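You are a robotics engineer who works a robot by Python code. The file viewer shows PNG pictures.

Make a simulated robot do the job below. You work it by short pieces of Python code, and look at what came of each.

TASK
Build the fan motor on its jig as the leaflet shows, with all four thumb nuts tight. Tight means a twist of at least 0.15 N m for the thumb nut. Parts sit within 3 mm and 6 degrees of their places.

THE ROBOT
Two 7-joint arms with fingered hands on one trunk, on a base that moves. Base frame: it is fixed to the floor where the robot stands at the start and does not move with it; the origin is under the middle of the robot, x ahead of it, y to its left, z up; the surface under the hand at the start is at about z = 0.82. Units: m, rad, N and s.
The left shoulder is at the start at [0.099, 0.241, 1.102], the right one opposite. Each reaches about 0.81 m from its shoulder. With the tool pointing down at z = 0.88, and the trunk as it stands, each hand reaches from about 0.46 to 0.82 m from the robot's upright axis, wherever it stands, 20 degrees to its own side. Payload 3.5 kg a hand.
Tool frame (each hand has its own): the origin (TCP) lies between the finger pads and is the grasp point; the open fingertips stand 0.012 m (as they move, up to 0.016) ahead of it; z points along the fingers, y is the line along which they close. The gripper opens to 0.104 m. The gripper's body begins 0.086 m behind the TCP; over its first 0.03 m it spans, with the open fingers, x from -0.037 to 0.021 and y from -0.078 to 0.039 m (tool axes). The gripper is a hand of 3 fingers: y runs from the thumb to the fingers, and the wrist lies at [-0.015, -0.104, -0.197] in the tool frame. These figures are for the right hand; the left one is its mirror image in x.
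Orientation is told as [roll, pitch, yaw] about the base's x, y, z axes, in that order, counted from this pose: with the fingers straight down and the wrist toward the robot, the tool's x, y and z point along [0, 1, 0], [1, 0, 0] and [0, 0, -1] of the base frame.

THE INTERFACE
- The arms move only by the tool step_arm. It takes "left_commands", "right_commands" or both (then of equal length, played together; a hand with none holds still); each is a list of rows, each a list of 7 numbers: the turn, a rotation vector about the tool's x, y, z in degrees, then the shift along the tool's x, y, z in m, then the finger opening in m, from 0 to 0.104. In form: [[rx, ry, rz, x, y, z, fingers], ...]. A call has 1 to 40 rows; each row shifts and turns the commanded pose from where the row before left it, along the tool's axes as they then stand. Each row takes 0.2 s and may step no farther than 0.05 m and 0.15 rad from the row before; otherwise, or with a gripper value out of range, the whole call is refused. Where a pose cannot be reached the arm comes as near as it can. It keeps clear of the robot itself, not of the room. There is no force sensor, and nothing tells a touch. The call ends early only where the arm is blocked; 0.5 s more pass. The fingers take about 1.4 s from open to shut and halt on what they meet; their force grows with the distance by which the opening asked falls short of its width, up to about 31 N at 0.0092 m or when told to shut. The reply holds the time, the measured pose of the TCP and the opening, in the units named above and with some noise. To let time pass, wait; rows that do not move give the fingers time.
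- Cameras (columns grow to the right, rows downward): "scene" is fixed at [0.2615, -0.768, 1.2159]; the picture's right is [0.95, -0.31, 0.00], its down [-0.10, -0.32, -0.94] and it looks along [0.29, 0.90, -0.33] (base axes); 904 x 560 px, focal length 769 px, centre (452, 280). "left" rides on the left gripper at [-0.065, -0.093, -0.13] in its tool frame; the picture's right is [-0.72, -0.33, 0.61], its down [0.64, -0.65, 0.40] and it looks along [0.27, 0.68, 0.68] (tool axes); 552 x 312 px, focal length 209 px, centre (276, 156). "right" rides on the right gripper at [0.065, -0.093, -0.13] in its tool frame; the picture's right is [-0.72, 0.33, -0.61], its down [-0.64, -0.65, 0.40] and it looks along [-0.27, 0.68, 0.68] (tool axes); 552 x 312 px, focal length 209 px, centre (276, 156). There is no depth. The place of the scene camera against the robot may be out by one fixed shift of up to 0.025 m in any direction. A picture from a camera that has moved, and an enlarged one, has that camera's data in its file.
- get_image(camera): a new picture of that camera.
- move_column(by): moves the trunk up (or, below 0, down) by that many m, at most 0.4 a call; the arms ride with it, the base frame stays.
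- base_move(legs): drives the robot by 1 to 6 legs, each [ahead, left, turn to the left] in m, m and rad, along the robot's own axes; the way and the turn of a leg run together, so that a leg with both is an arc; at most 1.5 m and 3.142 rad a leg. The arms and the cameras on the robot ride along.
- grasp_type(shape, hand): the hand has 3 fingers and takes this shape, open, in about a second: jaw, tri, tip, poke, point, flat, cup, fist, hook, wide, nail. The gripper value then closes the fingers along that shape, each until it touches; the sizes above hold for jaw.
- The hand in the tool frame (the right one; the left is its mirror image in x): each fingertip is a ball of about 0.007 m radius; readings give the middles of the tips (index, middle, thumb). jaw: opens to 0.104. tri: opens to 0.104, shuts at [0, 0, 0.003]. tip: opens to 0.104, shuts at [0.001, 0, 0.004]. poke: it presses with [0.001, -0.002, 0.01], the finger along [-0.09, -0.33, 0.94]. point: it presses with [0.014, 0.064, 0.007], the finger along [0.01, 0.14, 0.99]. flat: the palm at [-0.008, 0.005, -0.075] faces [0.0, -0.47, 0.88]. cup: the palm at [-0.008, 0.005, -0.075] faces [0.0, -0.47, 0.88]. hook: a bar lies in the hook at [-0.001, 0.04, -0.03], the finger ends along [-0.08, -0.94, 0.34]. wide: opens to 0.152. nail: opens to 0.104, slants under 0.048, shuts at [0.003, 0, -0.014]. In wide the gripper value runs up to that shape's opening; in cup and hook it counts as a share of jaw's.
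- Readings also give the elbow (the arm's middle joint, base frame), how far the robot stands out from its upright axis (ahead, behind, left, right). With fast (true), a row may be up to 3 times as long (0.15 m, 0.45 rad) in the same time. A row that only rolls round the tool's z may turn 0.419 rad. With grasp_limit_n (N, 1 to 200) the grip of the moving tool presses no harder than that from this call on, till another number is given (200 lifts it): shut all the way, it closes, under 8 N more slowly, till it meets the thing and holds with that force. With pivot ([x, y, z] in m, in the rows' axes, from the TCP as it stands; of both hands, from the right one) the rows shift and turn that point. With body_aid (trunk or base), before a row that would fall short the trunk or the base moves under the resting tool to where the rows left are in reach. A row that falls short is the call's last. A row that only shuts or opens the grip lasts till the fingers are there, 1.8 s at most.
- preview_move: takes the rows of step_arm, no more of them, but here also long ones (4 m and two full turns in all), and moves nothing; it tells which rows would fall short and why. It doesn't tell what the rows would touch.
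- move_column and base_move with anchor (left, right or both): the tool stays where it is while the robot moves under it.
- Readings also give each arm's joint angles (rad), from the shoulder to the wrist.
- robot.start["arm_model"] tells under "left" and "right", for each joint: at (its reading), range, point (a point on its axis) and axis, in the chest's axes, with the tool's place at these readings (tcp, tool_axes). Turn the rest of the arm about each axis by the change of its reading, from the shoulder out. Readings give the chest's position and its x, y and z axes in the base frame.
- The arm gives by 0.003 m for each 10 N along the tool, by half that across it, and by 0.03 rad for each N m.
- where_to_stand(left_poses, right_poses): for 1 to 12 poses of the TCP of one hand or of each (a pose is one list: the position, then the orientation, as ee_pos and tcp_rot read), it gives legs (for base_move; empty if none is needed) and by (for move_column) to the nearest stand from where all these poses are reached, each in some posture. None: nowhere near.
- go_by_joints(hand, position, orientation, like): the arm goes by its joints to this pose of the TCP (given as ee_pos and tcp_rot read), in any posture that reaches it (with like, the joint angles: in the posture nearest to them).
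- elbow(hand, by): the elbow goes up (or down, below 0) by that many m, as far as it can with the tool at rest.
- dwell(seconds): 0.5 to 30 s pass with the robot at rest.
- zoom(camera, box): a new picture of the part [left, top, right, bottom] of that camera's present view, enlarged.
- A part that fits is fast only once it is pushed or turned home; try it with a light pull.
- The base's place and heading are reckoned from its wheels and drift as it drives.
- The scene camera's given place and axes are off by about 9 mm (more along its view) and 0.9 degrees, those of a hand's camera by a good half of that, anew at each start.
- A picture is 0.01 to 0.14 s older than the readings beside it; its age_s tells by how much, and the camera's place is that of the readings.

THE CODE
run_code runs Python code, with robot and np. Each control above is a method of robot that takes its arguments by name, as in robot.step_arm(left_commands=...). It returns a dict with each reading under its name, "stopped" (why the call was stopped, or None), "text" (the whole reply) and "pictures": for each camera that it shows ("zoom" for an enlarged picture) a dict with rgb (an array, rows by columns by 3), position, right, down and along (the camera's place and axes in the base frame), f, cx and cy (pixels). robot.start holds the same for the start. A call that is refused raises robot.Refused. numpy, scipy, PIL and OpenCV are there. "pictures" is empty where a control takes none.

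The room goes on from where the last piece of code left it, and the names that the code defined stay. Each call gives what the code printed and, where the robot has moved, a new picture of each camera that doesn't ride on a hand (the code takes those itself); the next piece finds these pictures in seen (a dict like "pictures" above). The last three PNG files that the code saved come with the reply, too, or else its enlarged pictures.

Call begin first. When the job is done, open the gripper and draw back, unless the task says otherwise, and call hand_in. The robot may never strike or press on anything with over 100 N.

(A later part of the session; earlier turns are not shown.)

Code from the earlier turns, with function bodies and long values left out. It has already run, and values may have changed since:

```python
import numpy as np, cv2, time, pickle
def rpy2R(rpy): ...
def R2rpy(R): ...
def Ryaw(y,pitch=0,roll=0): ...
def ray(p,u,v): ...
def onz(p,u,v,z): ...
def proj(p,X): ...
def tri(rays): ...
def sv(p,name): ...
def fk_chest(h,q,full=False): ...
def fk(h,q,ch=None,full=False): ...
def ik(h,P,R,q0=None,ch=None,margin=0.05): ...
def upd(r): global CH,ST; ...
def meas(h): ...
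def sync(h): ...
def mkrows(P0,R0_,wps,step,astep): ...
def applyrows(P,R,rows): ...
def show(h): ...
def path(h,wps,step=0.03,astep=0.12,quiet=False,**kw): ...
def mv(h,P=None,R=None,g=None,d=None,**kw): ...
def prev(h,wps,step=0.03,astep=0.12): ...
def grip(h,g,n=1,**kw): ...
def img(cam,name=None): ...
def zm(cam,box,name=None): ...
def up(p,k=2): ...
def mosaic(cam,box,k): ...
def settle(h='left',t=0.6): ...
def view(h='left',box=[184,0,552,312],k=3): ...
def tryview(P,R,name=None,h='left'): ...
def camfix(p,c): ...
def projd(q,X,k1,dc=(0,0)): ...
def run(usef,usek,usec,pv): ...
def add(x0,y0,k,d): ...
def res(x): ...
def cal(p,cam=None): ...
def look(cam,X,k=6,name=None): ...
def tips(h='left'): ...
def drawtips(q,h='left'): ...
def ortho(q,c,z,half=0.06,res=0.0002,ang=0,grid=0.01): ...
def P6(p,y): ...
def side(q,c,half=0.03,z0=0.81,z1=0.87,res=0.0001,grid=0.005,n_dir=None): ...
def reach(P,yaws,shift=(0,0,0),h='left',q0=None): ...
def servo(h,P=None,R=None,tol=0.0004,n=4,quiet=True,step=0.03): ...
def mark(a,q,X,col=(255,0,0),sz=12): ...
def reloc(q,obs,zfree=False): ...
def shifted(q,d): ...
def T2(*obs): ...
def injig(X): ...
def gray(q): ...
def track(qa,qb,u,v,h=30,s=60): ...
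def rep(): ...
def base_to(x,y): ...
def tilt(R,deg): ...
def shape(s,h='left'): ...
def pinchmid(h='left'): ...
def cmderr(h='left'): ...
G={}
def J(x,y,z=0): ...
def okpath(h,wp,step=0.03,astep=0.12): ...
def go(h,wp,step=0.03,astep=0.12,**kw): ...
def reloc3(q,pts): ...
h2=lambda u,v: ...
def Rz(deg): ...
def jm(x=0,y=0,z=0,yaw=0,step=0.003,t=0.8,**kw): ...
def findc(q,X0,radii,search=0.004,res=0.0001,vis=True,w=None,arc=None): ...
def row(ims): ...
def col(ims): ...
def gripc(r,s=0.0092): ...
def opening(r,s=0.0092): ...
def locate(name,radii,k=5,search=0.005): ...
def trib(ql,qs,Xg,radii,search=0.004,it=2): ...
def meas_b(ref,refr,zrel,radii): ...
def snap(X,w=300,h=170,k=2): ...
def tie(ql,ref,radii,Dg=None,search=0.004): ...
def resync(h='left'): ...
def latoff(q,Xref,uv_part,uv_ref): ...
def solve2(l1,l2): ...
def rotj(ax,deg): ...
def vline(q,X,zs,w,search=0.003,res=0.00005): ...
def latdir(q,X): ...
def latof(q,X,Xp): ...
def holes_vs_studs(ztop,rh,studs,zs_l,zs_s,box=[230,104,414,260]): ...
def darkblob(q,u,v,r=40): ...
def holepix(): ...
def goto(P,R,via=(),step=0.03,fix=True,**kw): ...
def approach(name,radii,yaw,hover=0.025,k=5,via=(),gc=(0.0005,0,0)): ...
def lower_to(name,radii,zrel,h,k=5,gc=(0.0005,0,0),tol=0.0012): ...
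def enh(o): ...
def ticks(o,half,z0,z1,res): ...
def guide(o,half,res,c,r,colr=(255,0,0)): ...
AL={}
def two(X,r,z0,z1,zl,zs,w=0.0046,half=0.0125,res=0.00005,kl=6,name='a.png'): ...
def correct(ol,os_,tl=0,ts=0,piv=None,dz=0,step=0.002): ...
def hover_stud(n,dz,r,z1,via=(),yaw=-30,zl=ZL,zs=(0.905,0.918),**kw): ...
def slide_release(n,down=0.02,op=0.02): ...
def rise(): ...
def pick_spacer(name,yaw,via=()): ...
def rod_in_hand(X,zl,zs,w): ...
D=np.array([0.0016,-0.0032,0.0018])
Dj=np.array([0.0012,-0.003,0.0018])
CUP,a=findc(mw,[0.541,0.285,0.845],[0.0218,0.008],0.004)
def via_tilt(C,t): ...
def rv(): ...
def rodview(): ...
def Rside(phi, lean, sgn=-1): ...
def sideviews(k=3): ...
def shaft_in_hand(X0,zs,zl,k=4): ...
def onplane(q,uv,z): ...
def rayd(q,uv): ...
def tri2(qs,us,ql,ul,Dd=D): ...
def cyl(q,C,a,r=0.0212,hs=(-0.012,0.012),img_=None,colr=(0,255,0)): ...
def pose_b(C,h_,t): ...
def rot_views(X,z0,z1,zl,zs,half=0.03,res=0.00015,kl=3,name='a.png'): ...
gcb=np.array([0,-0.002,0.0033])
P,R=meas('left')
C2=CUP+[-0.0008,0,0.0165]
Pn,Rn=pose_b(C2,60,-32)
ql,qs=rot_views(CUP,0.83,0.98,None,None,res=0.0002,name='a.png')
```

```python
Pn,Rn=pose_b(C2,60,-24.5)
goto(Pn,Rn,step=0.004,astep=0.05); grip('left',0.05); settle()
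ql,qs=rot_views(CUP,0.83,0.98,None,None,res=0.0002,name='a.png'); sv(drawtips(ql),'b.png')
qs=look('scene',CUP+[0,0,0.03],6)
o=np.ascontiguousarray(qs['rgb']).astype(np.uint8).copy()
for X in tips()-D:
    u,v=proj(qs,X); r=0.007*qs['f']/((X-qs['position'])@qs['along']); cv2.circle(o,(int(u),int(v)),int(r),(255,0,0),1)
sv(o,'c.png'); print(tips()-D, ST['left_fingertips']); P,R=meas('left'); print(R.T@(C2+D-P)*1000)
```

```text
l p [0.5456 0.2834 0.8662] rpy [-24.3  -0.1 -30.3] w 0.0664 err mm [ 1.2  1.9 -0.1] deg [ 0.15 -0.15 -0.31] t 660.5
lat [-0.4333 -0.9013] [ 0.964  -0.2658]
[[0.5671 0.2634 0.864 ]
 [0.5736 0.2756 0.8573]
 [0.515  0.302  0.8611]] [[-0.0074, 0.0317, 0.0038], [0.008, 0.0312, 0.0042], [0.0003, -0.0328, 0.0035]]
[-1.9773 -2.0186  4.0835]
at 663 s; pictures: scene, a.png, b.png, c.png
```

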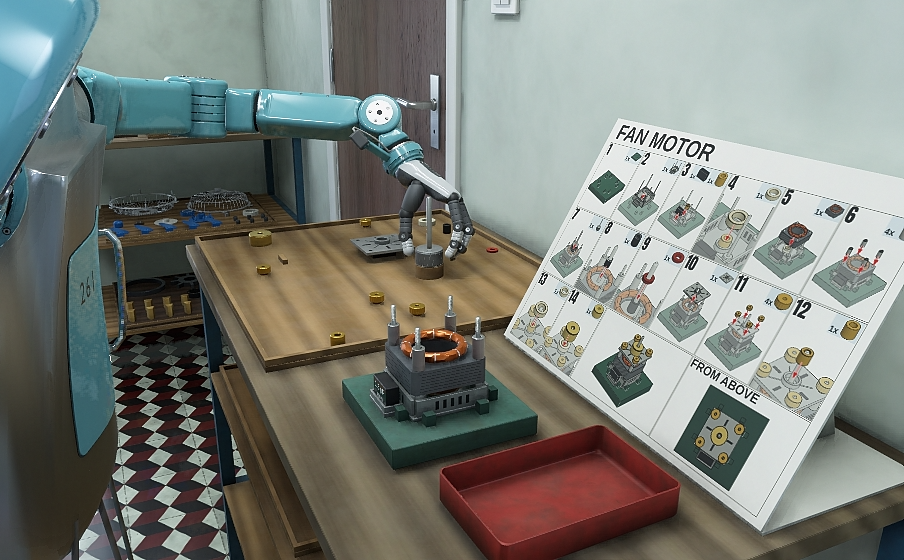

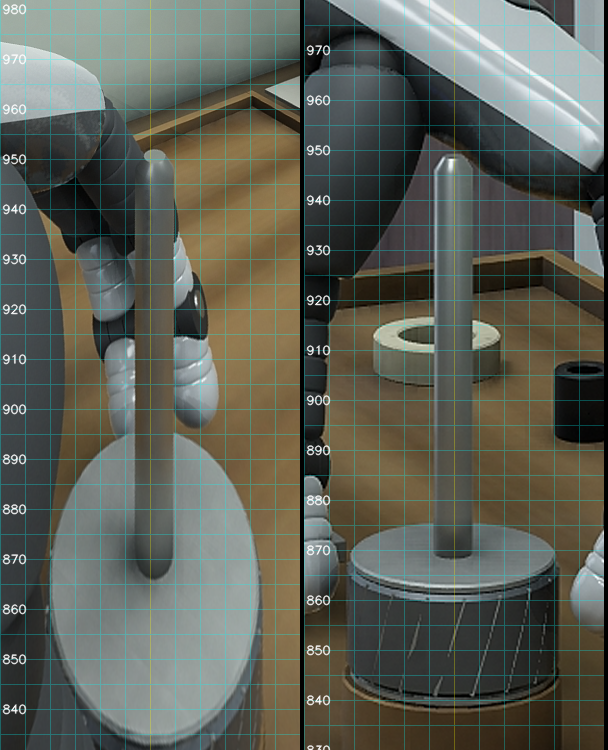

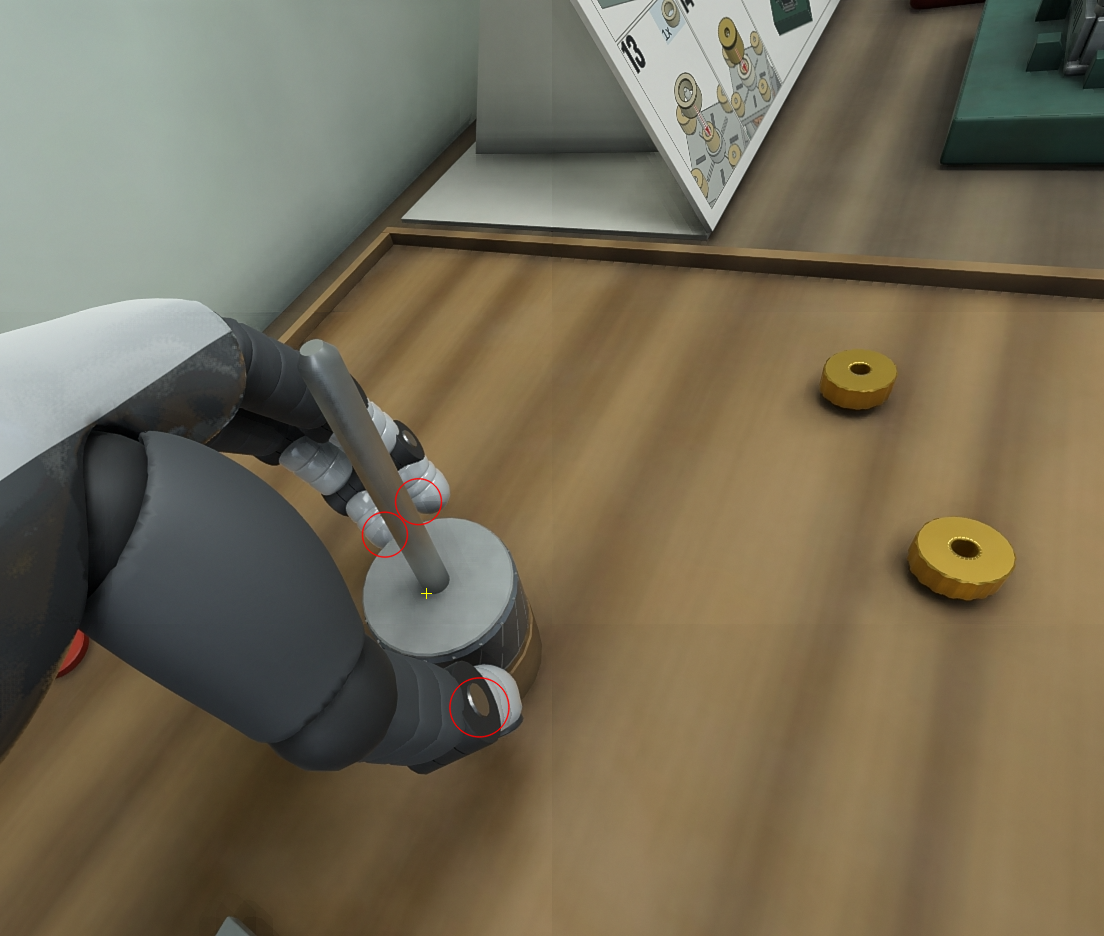

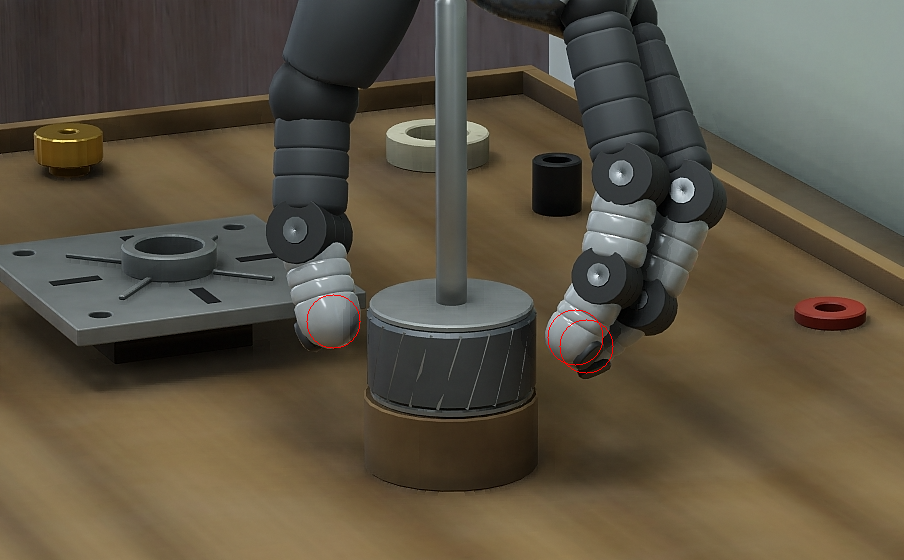

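```python
mv('left',d=R@np.array([-0.001,0,0]),step=0.002,quiet=True); settle()
grip('left',0.0,grasp_limit_n=20); settle(t=0.8); print(ST['left_fingertips'],ST['left_grip_width'])
mv('left',d=[0,0,0.006],step=0.002); settle(t=0.8)
def sside(X,z0,z1,half=0.04,res=0.0002,k=4.5): return side(look('scene',np.r_[X[:2],(z0+z1)/2],k),X,half,z0,z1,res)
ims=[sside(CUP,0.83,0.97)]; l=[look('left',meas('left')[0]+[0,0,0.03],2)['rgb']]; print(ST['left_fingertips'])
settle(t=8); ims.append(sside(CUP,0.83,0.97)); l.append(look('left',meas('left')[0]+[0,0,0.03],2)['rgb']); print(ST['left_fingertips'])
sv(row(ims),'a.png'); sv(row(l),'b.png')
```

```text
[[-0.0096, 0.0218, 0.0039], [0.0091, 0.0231, 0.0035], [0.0, -0.0275, 0.0034]] 0.0348
l p [0.5436 0.2802 0.8721] rpy [-24.4  -0.1 -30.1] w 0.0331 err mm [-0.4 -0.5 -0.6] deg [ 0.02 -0.15 -0.14] t 666.9
[[-0.0096, 0.0218, 0.0039], [0.0091, 0.0231, 0.0035], [0.0, -0.0275, 0.0034]]
[[-0.008, 0.0217, 0.0034], [0.0091, 0.0231, 0.0035], [0.0, -0.0275, 0.0034]]
at 676 s; pictures: scene, a.png, b.png
```

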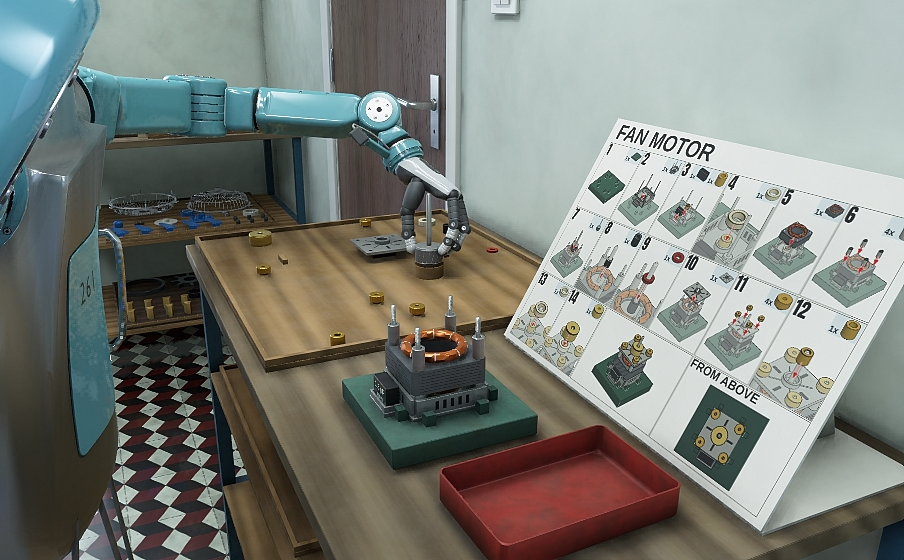

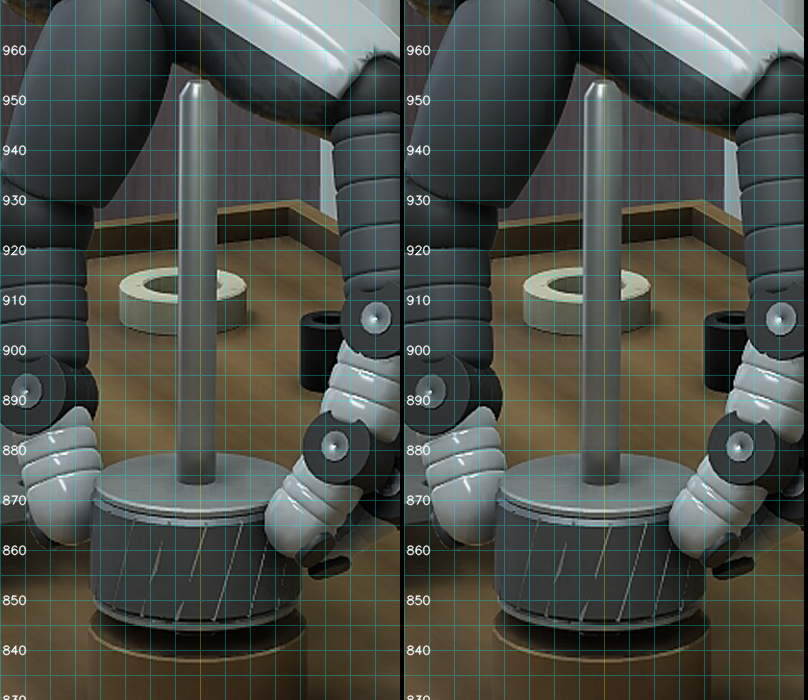

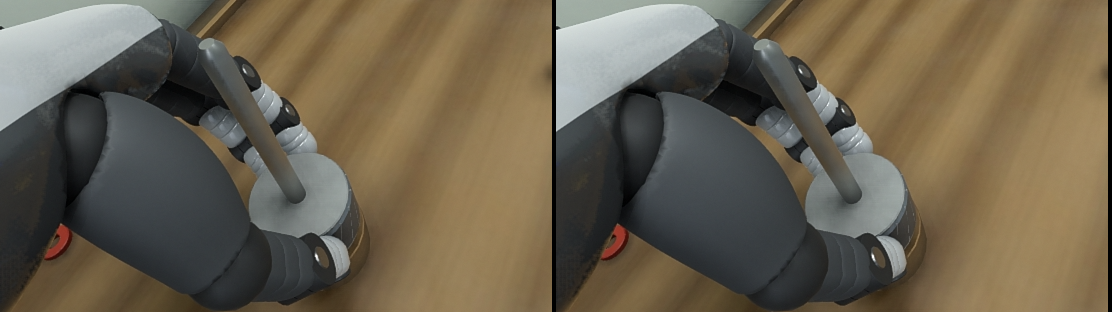

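```python
RG=np.array([0.4366,-0.1147,0.0])
def pose_j(z,h_=92,t=-24.5): R=tilt(Ryaw(h_-90),t); return (RG+[0,0,z]+Dj-R@gcb,R)
wp=[pose_b(CUP+[0,0,0.05],60,-24.5),pose_b([0.53,0.22,0.93],65,-24.5),pose_b([0.49,0.06,0.97],80,-24.5),pose_b([0.46,-0.02,0.99],88,-24.5),pose_j(0.99),pose_j(0.955)]
resync(); ok,_=okpath('left',wp+[pose_j(0.91)],0.02,0.1); print(ok)
if ok:
    go('left',wp[:1],step=0.006,quiet=True); go('left',wp[1:],step=0.018,astep=0.08); settle(t=0.8); print(ST['left_fingertips'],ST['left_grip_width'],ST['left_elbow'])
    D0=D.copy()
    def jig_views(z0,z1,half=0.045,res=0.0002,kl=3,name='a.png',ks=4.5):
        qs=look('scene',RG+[0,0,(z0+z1)/2],ks); ql=cal(mosaic('left',[130,20,470,290],kl))
        o=[side(ql,RG+Dj,half,z0+Dj[2],z1+Dj[2],res),side(qs,RG,half,z0,z1,res)]
        hh=min(i.shape[0] for i in o); sv(row([i[:hh] for i in o]),name)
        AL['l']=(ql,RG+Dj,latdir(ql,RG+Dj)); AL['s']=(qs,RG,latdir(qs,RG)); print('lat',AL['l'][2],AL['s'][2]); return ql,qs
    ql,qs=jig_views(0.87,1.05,ks=2.5,res=0.00025); sv(drawtips(ql),'b.png')
```

```text
True
l p [ 0.4388 -0.1162  0.9603] rpy [-24.2  -0.3   1.8] w 0.0325 err mm [-1.   0.1  0.5] deg [ 0.33 -0.28 -0.22] t 683.1
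[[-0.0076, 0.0223, 0.0046], [0.0091, 0.0231, 0.0035], [0.0001, -0.0276, 0.0033]] 0.0324 [0.3636, 0.2556, 1.1431]
lat [ 0.0929 -0.9957] [ 0.962  -0.2731]
at 684 s; pictures: scene, a.png, b.png
```

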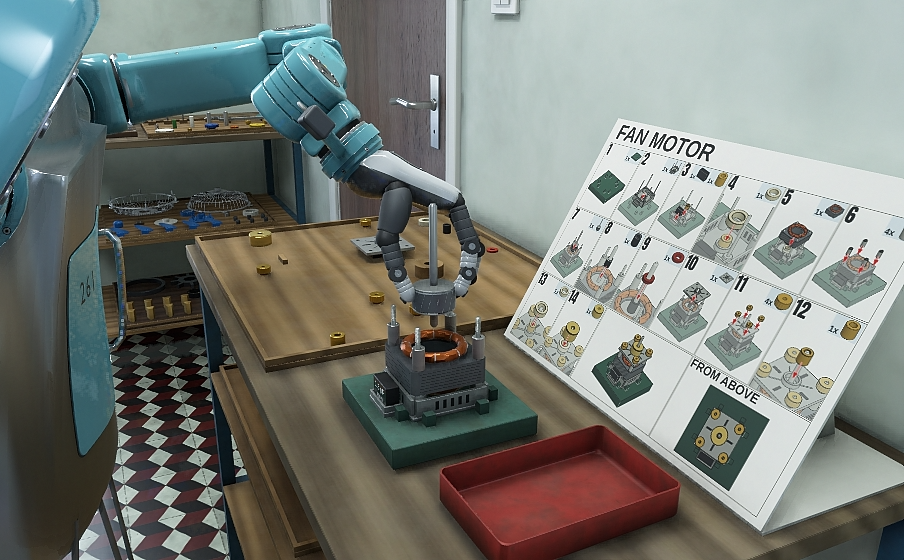

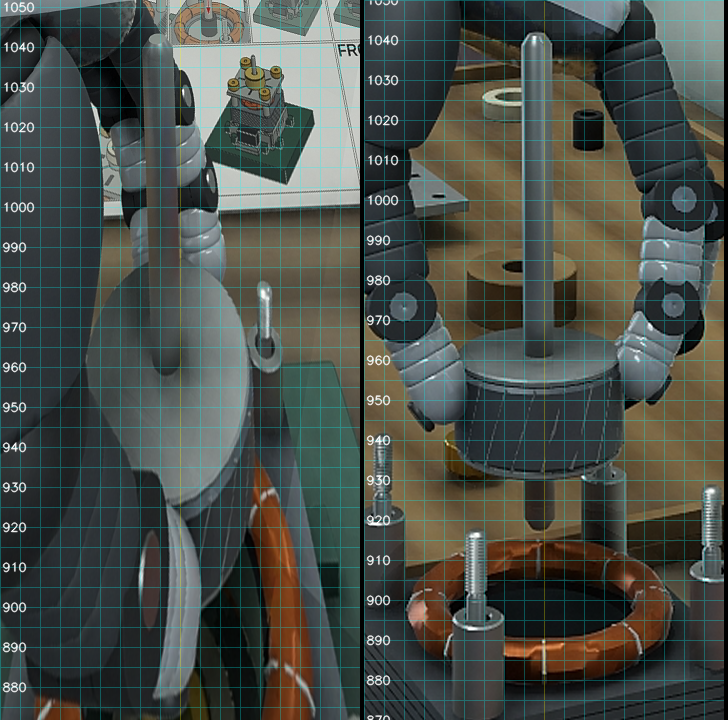

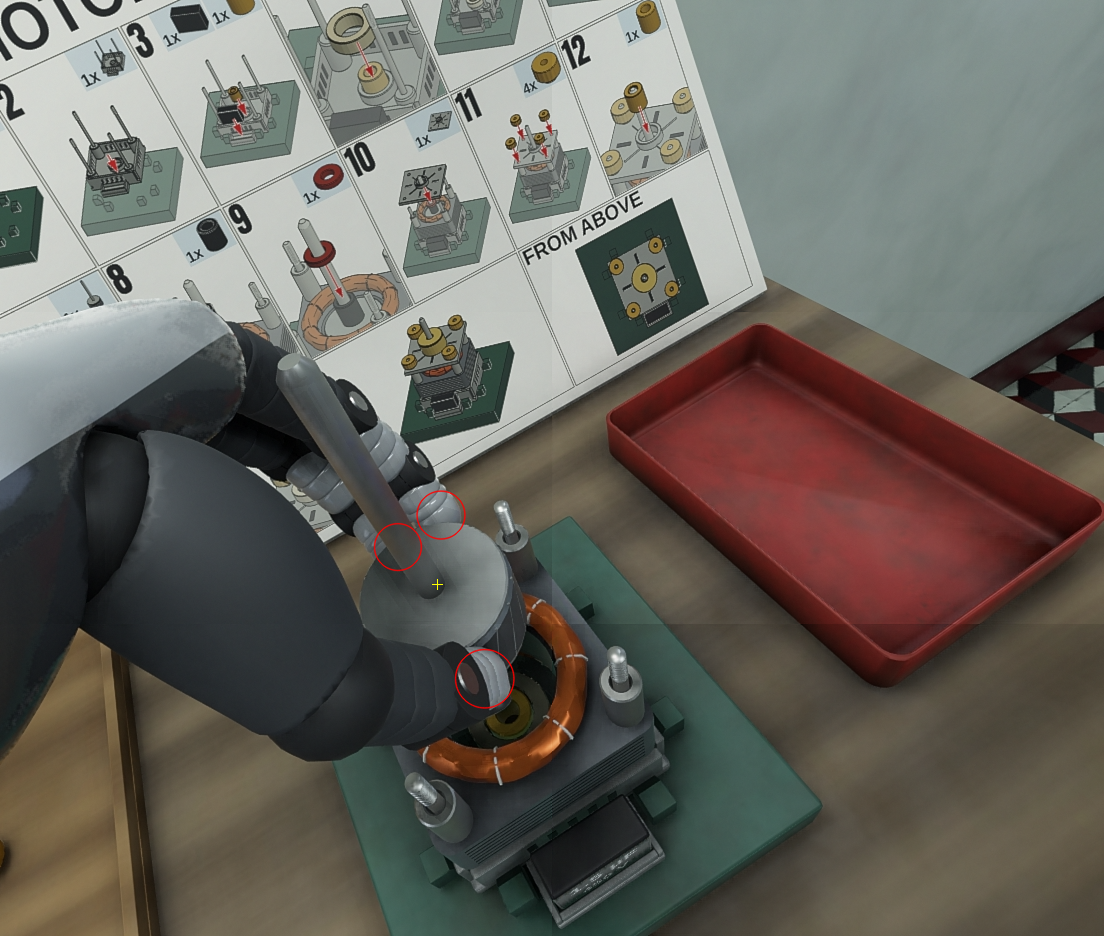

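```python
lat=AL['l'][2]
Xb,a=findc(ql,RG+Dj+[0,0,0.863],[0.0043,0.009],0.004); print('bushing lat mm',(Xb-RG-Dj)[:2]@lat*1000,(Xb-RG-Dj)*1000)
ang=np.degrees(np.arctan2(lat[0],-lat[1]))
o1=ortho(ql,(RG+Dj)[:2],0.8975+Dj[2],0.045,0.00015,ang,0.005); o2=ortho(ql,(RG+Dj)[:2],0.863+Dj[2],0.015,0.00005,ang,0.005)
sv(row([o1,o2]),'a.png')
for n in 'AB':
    s,_=vline(ql,G['t'+n]+Dj,(0.922,0.931),0.0046,0.004); print(n,'stud lat',round(s*1000,2),latdir(ql,G['t'+n]+Dj))
print(np.mean([G['t'+n] for n in 'ABCD'],0))
for zz in ((0.99,1.0),(1.02,1.033)):
    print('shaft l',vline(ql,RG+Dj,zz,0.0078,0.007)[0]*1000,'s',vline(qs,RG,zz,0.0078,0.004)[0]*1000)
```

```text
bushing lat mm -1.3820485442478172 [  1.2   1.5 863. ]
A stud lat -0.23 [ 0.5165 -0.8563]
B stud lat -0.98 [-0.3607 -0.9327]
[ 0.4367 -0.1146  0.9343]
shaft l -4.2250000000000005 s -0.9750000000000001
shaft l -5.175 s -1.7750000000000001
at 684 s; pictures: a.png
```

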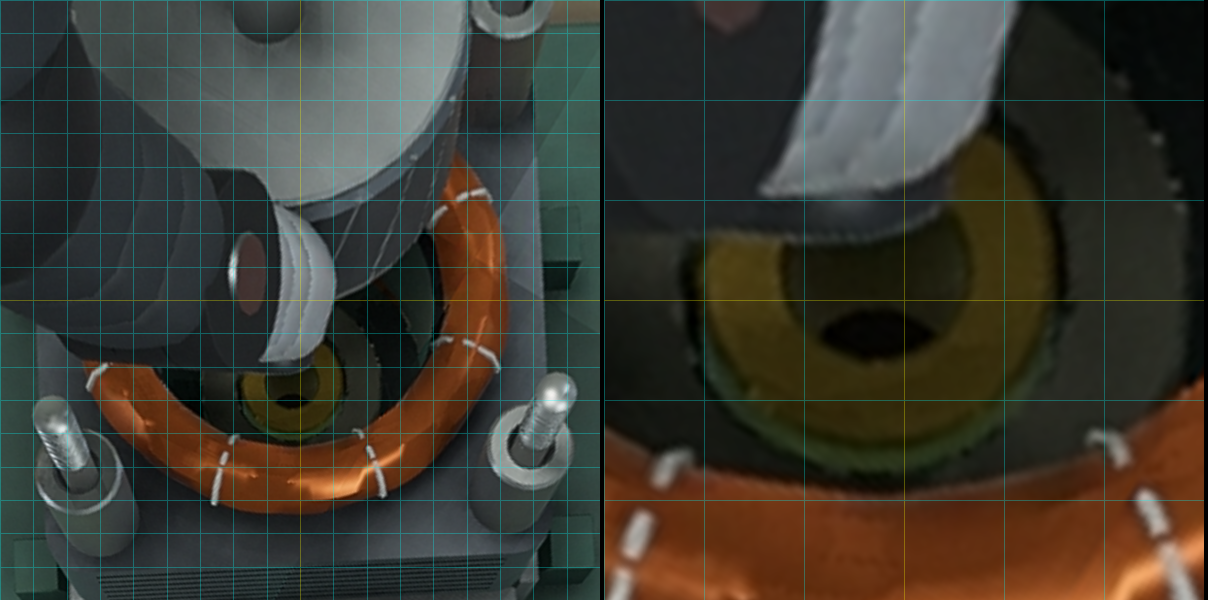

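```python
correct(-2.1,-0.7,-1.8,-0.4,piv=0.0375,dz=-4,step=0.003)
mv('left',d=[0,0,-0.022],step=0.004); settle(t=0.8)
ql,qs=jig_views(0.87,1.025,ks=3,res=0.0002); sv(drawtips(ql),'b.png')
def rep_shaft(z1,z2):
    for n in 'AB':
        s,_=vline(ql,G['t'+n]+Dj,(0.922,0.931),0.0046,0.004); print(n,'stud lat',round(s*1000,2),end='; ')
    for zz in (z1,z2):
        print('shaft at',zz,'l',round(vline(ql,RG+Dj,zz,0.0078,0.007)[0]*1000,2),'s',round(vline(qs,RG,zz,0.0078,0.004)[0]*1000,2),end='; ')
rep_shaft((0.945,0.958),(0.995,1.008)); print(ST['left_fingertips'])
```

```text
move mm [ 0.07 -3.29 -4.02] tilt [0.1 1.8]
l p [ 0.4391 -0.1181  0.9541] rpy [-22.5  -0.1   2.1] w 0.0324 err mm [-0.7  1.4 -1.7] deg [0.17 0.11 0.07] t 684.8
l p [ 0.4376 -0.1177  0.932 ] rpy [-22.6  -0.1   1.9] w 0.0324 err mm [-2.2  1.8 -1.8] deg [ 0.11  0.05 -0.11] t 687.1
lat [ 0.1684 -0.9857] [ 0.962  -0.2731]
A stud lat -0.78; B stud lat -0.78; shaft at (0.945, 0.958) l -0.38 s -1.63; shaft at (0.995, 1.008) l -0.38 s -1.18; [[-0.0076, 0.0223, 0.0046], [0.0091, 0.0231, 0.0035], [0.0006, -0.0267, 0.0031]]
at 688 s; pictures: scene, a.png, b.png
```

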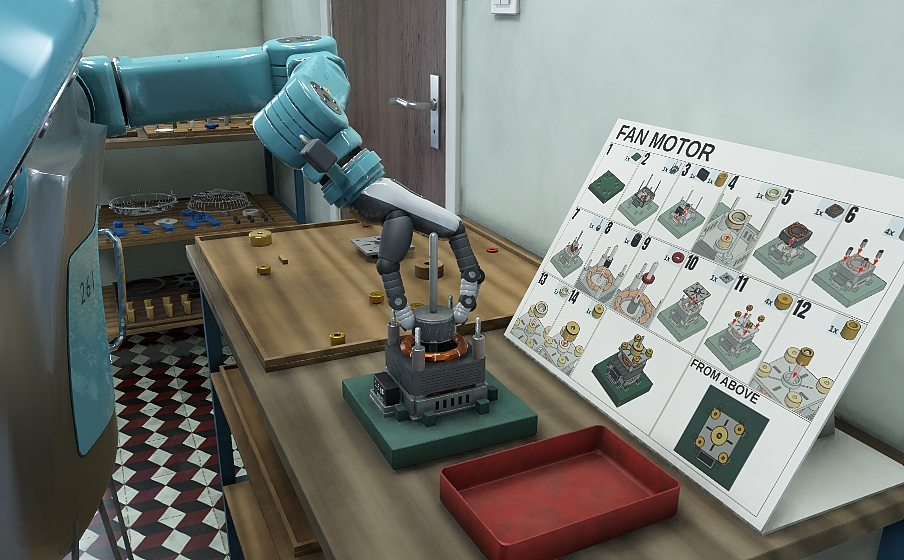

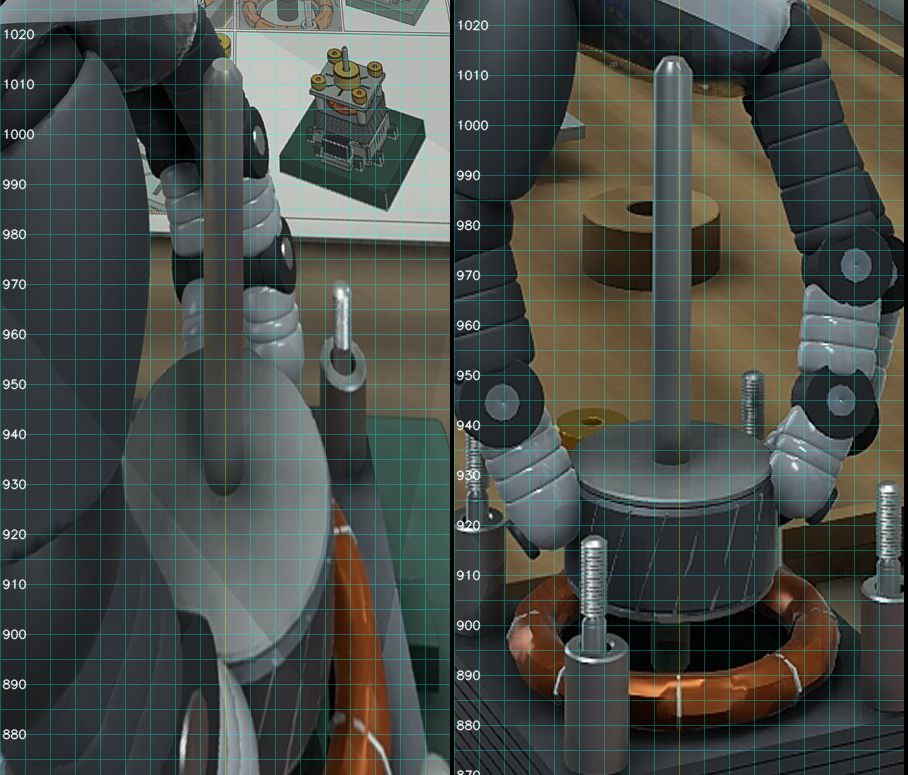

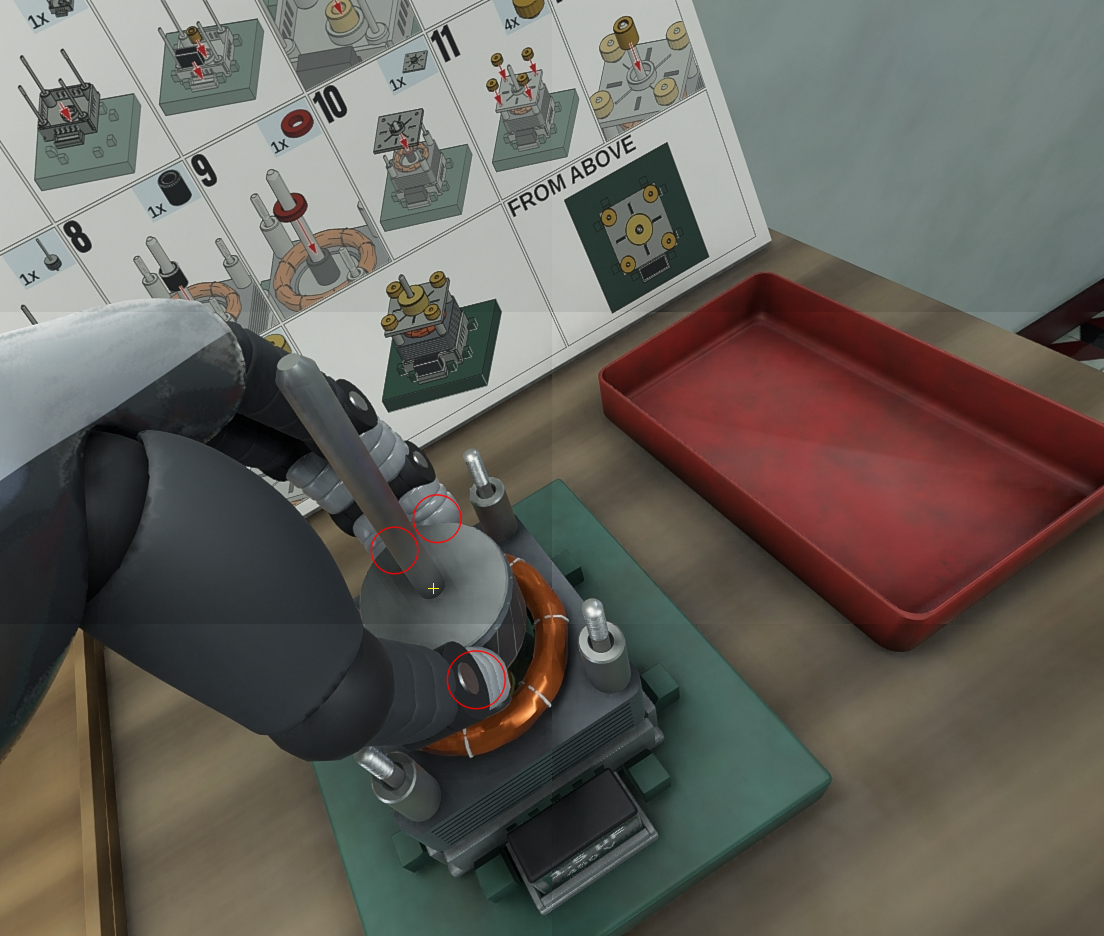

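```python
correct(0.3,-1.0,0,0.3,piv=0.03,dz=-6,step=0.002)
mv('left',d=[0,0,-0.007],step=0.002); settle(t=0.8)
ql,qs=jig_views(0.87,1.015,ks=3.5,res=0.0002); sv(drawtips(ql),'b.png'); sv(look('scene',RG+[0,0,0.915],6),'c.png')
rep_shaft((0.935,0.948),(0.98,0.994)); print(ST['left_fingertips'],tips()-Dj)
```

```text
move mm [ 1.01  0.48 -6.  ] tilt [0.3 0.1]
l p [ 0.439  -0.116   0.9266] rpy [-22.5  -0.2   2. ] w 0.0324 err mm [-1.8  3.1 -1.2] deg [0.11 0.33 0.01] t 689.0
l p [ 0.4401 -0.1153  0.9188] rpy [-22.2  -0.5   1.9] w 0.0323 err mm [-0.7  3.8 -2. ] deg [ 0.47  0.05 -0.05] t 691.2
lat [ 0.1637 -0.9865] [ 0.962  -0.2731]
A stud lat 0.38; B stud lat 0.18; shaft at (0.935, 0.948) l -0.68 s 0.12; shaft at (0.98, 0.994) l -0.38 s 0.02; [[-0.0076, 0.0223, 0.0046], [0.0084, 0.0213, 0.0037], [0.0007, -0.0281, 0.0034]] [[ 0.4617 -0.1204  0.9157]
 [ 0.4602 -0.1053  0.9105]
 [ 0.4111 -0.1141  0.9132]]
at 692 s; pictures: scene, a.png, b.png, c.png
```

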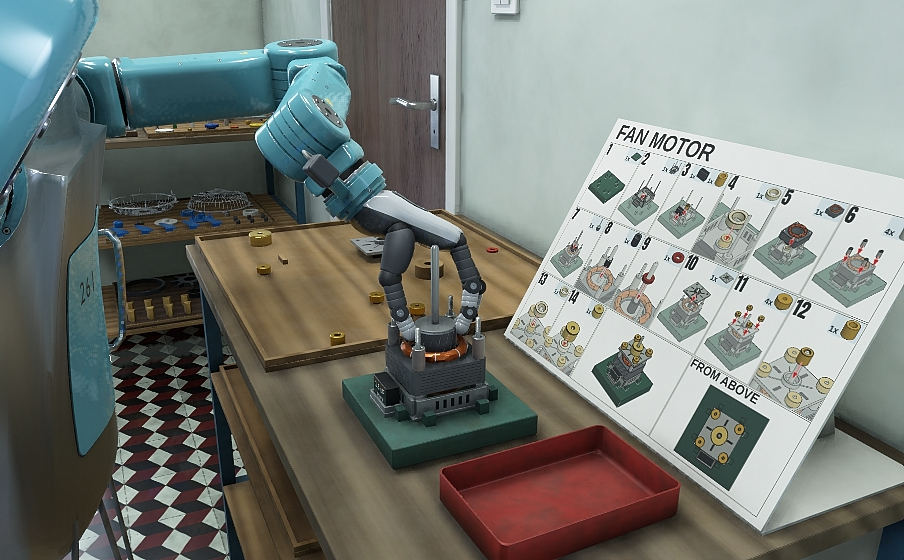

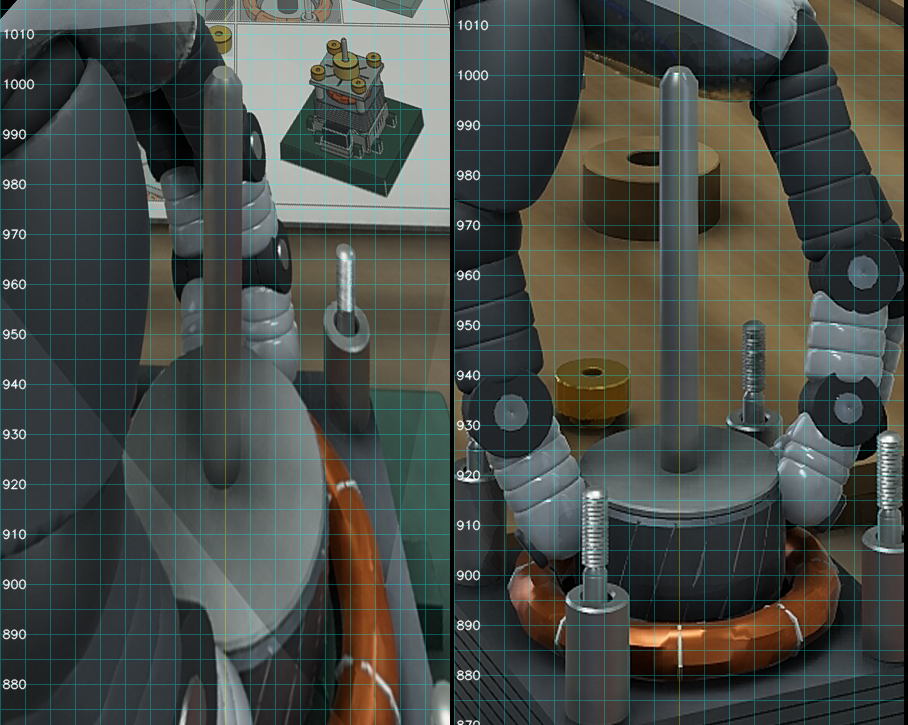

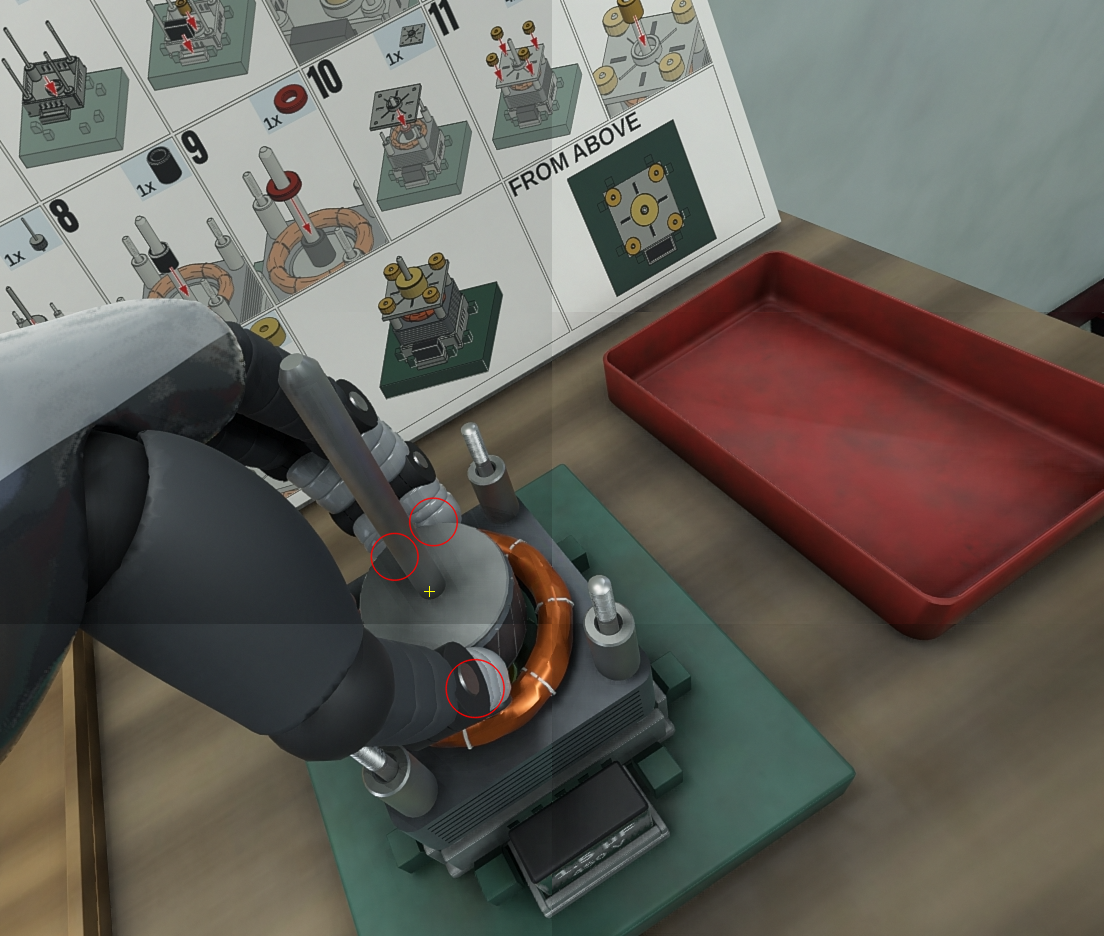

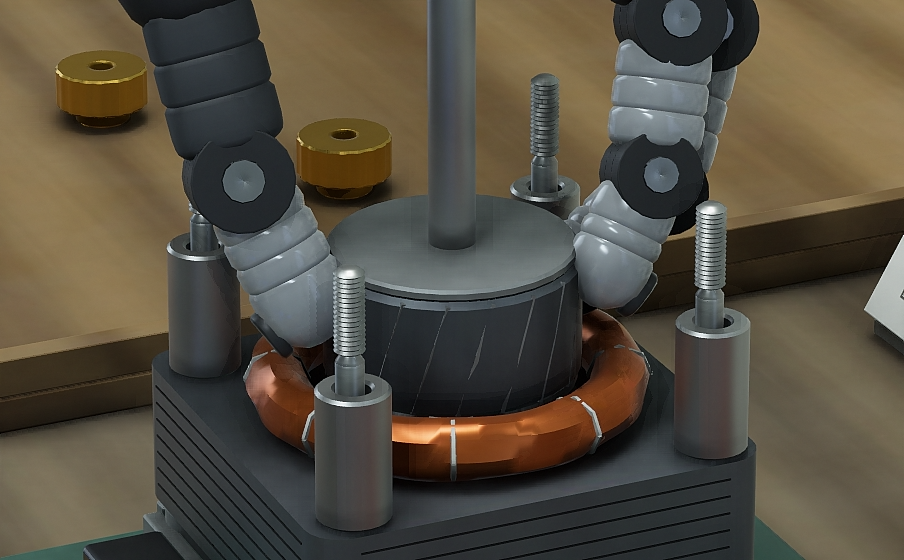

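```python
correct(-0.7,0.6,0,0,piv=0.03,dz=-2.5,step=0.0015)
ql,qs=jig_views(0.87,1.015,ks=3.5,res=0.0002); sv(look('scene',RG+[0,0,0.915],6),'c.png')
rep_shaft((0.935,0.948),(0.98,0.99)); print(ST['left_fingertips'],tips()-Dj)
```

```text
move mm [-0.87 -0.85 -2.5 ] tilt [ 0. -0.]
l p [ 0.4411 -0.1163  0.919 ] rpy [-22.3  -0.7   2. ] w 0.0324 err mm [1.1 3.6 0.7] deg [ 0.36 -0.18  0.01] t 692.5
lat [ 0.1696 -0.9855] [ 0.962  -0.2731]
A stud lat 0.73; B stud lat -0.73; shaft at (0.935, 0.948) l -0.28 s 0.08; shaft at (0.98, 0.99) l 0.57 s -0.33; [[-0.0076, 0.0223, 0.0046], [0.0084, 0.0232, 0.0033], [0.0007, -0.0281, 0.0034]] [[ 0.4623 -0.1213  0.9161]
 [ 0.4627 -0.106   0.9112]
 [ 0.4117 -0.1149  0.9133]]
at 693 s; pictures: scene, a.png, c.png
```

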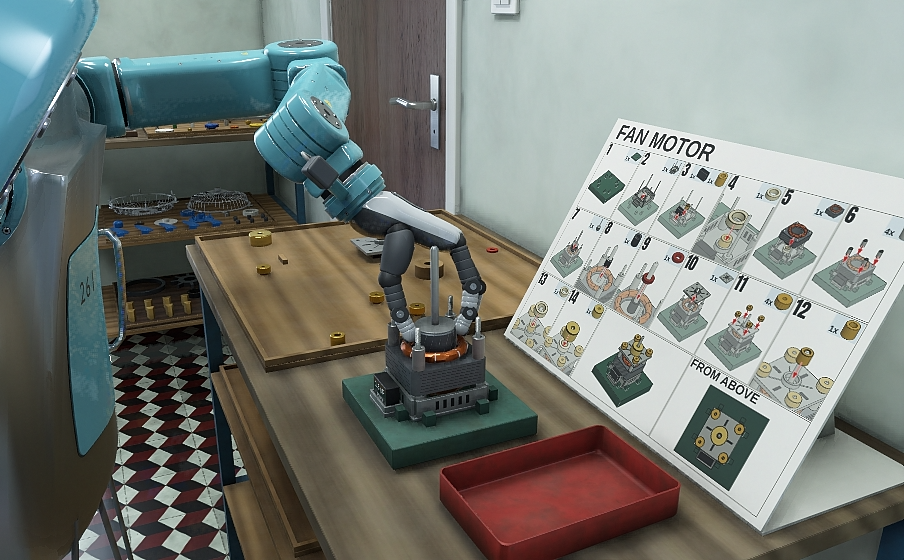

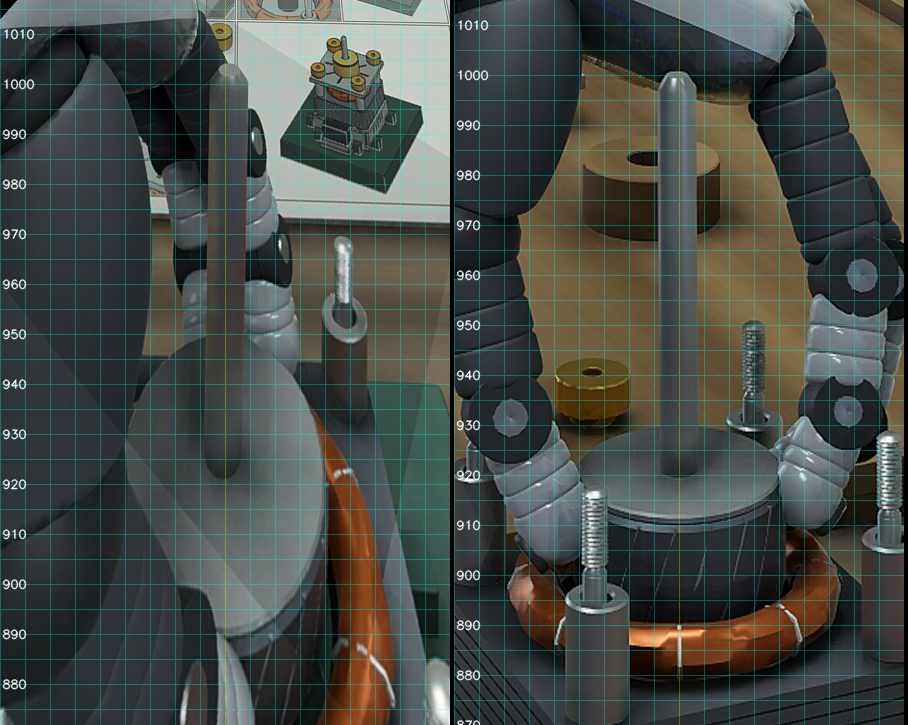

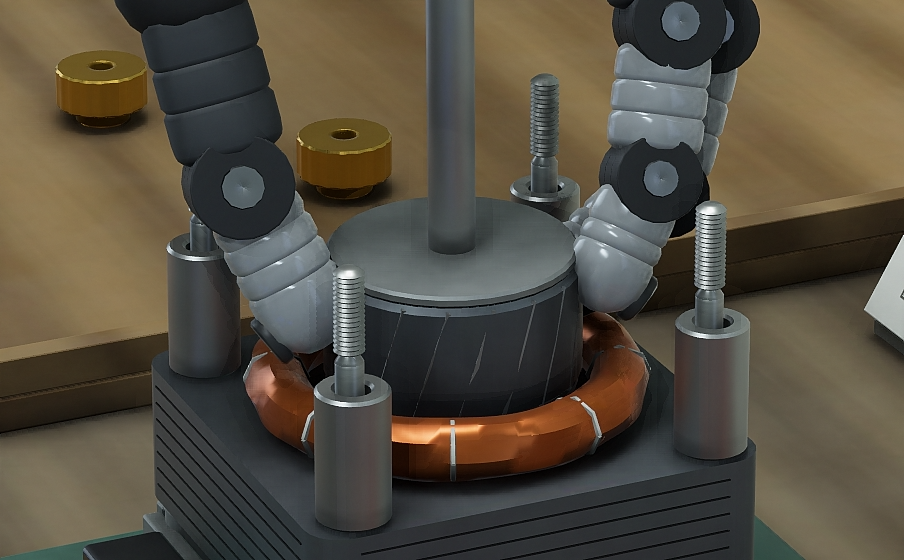

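```python
grip('left',0.0,grasp_limit_n=7); settle(t=0.6)
a=sside(RG,0.87,1.015,k=3.5)
grip('left',0.050); settle(t=1.0)
ql,qs=jig_views(0.87,1.015,ks=3.5,res=0.0002); sv(look('scene',RG+[0,0,0.915],6),'c.png'); sv(a,'b.png')
```

```text
lat [ 0.1739 -0.9848] [ 0.962  -0.2731]
at 697 s; pictures: scene, a.png, c.png, b.png
```

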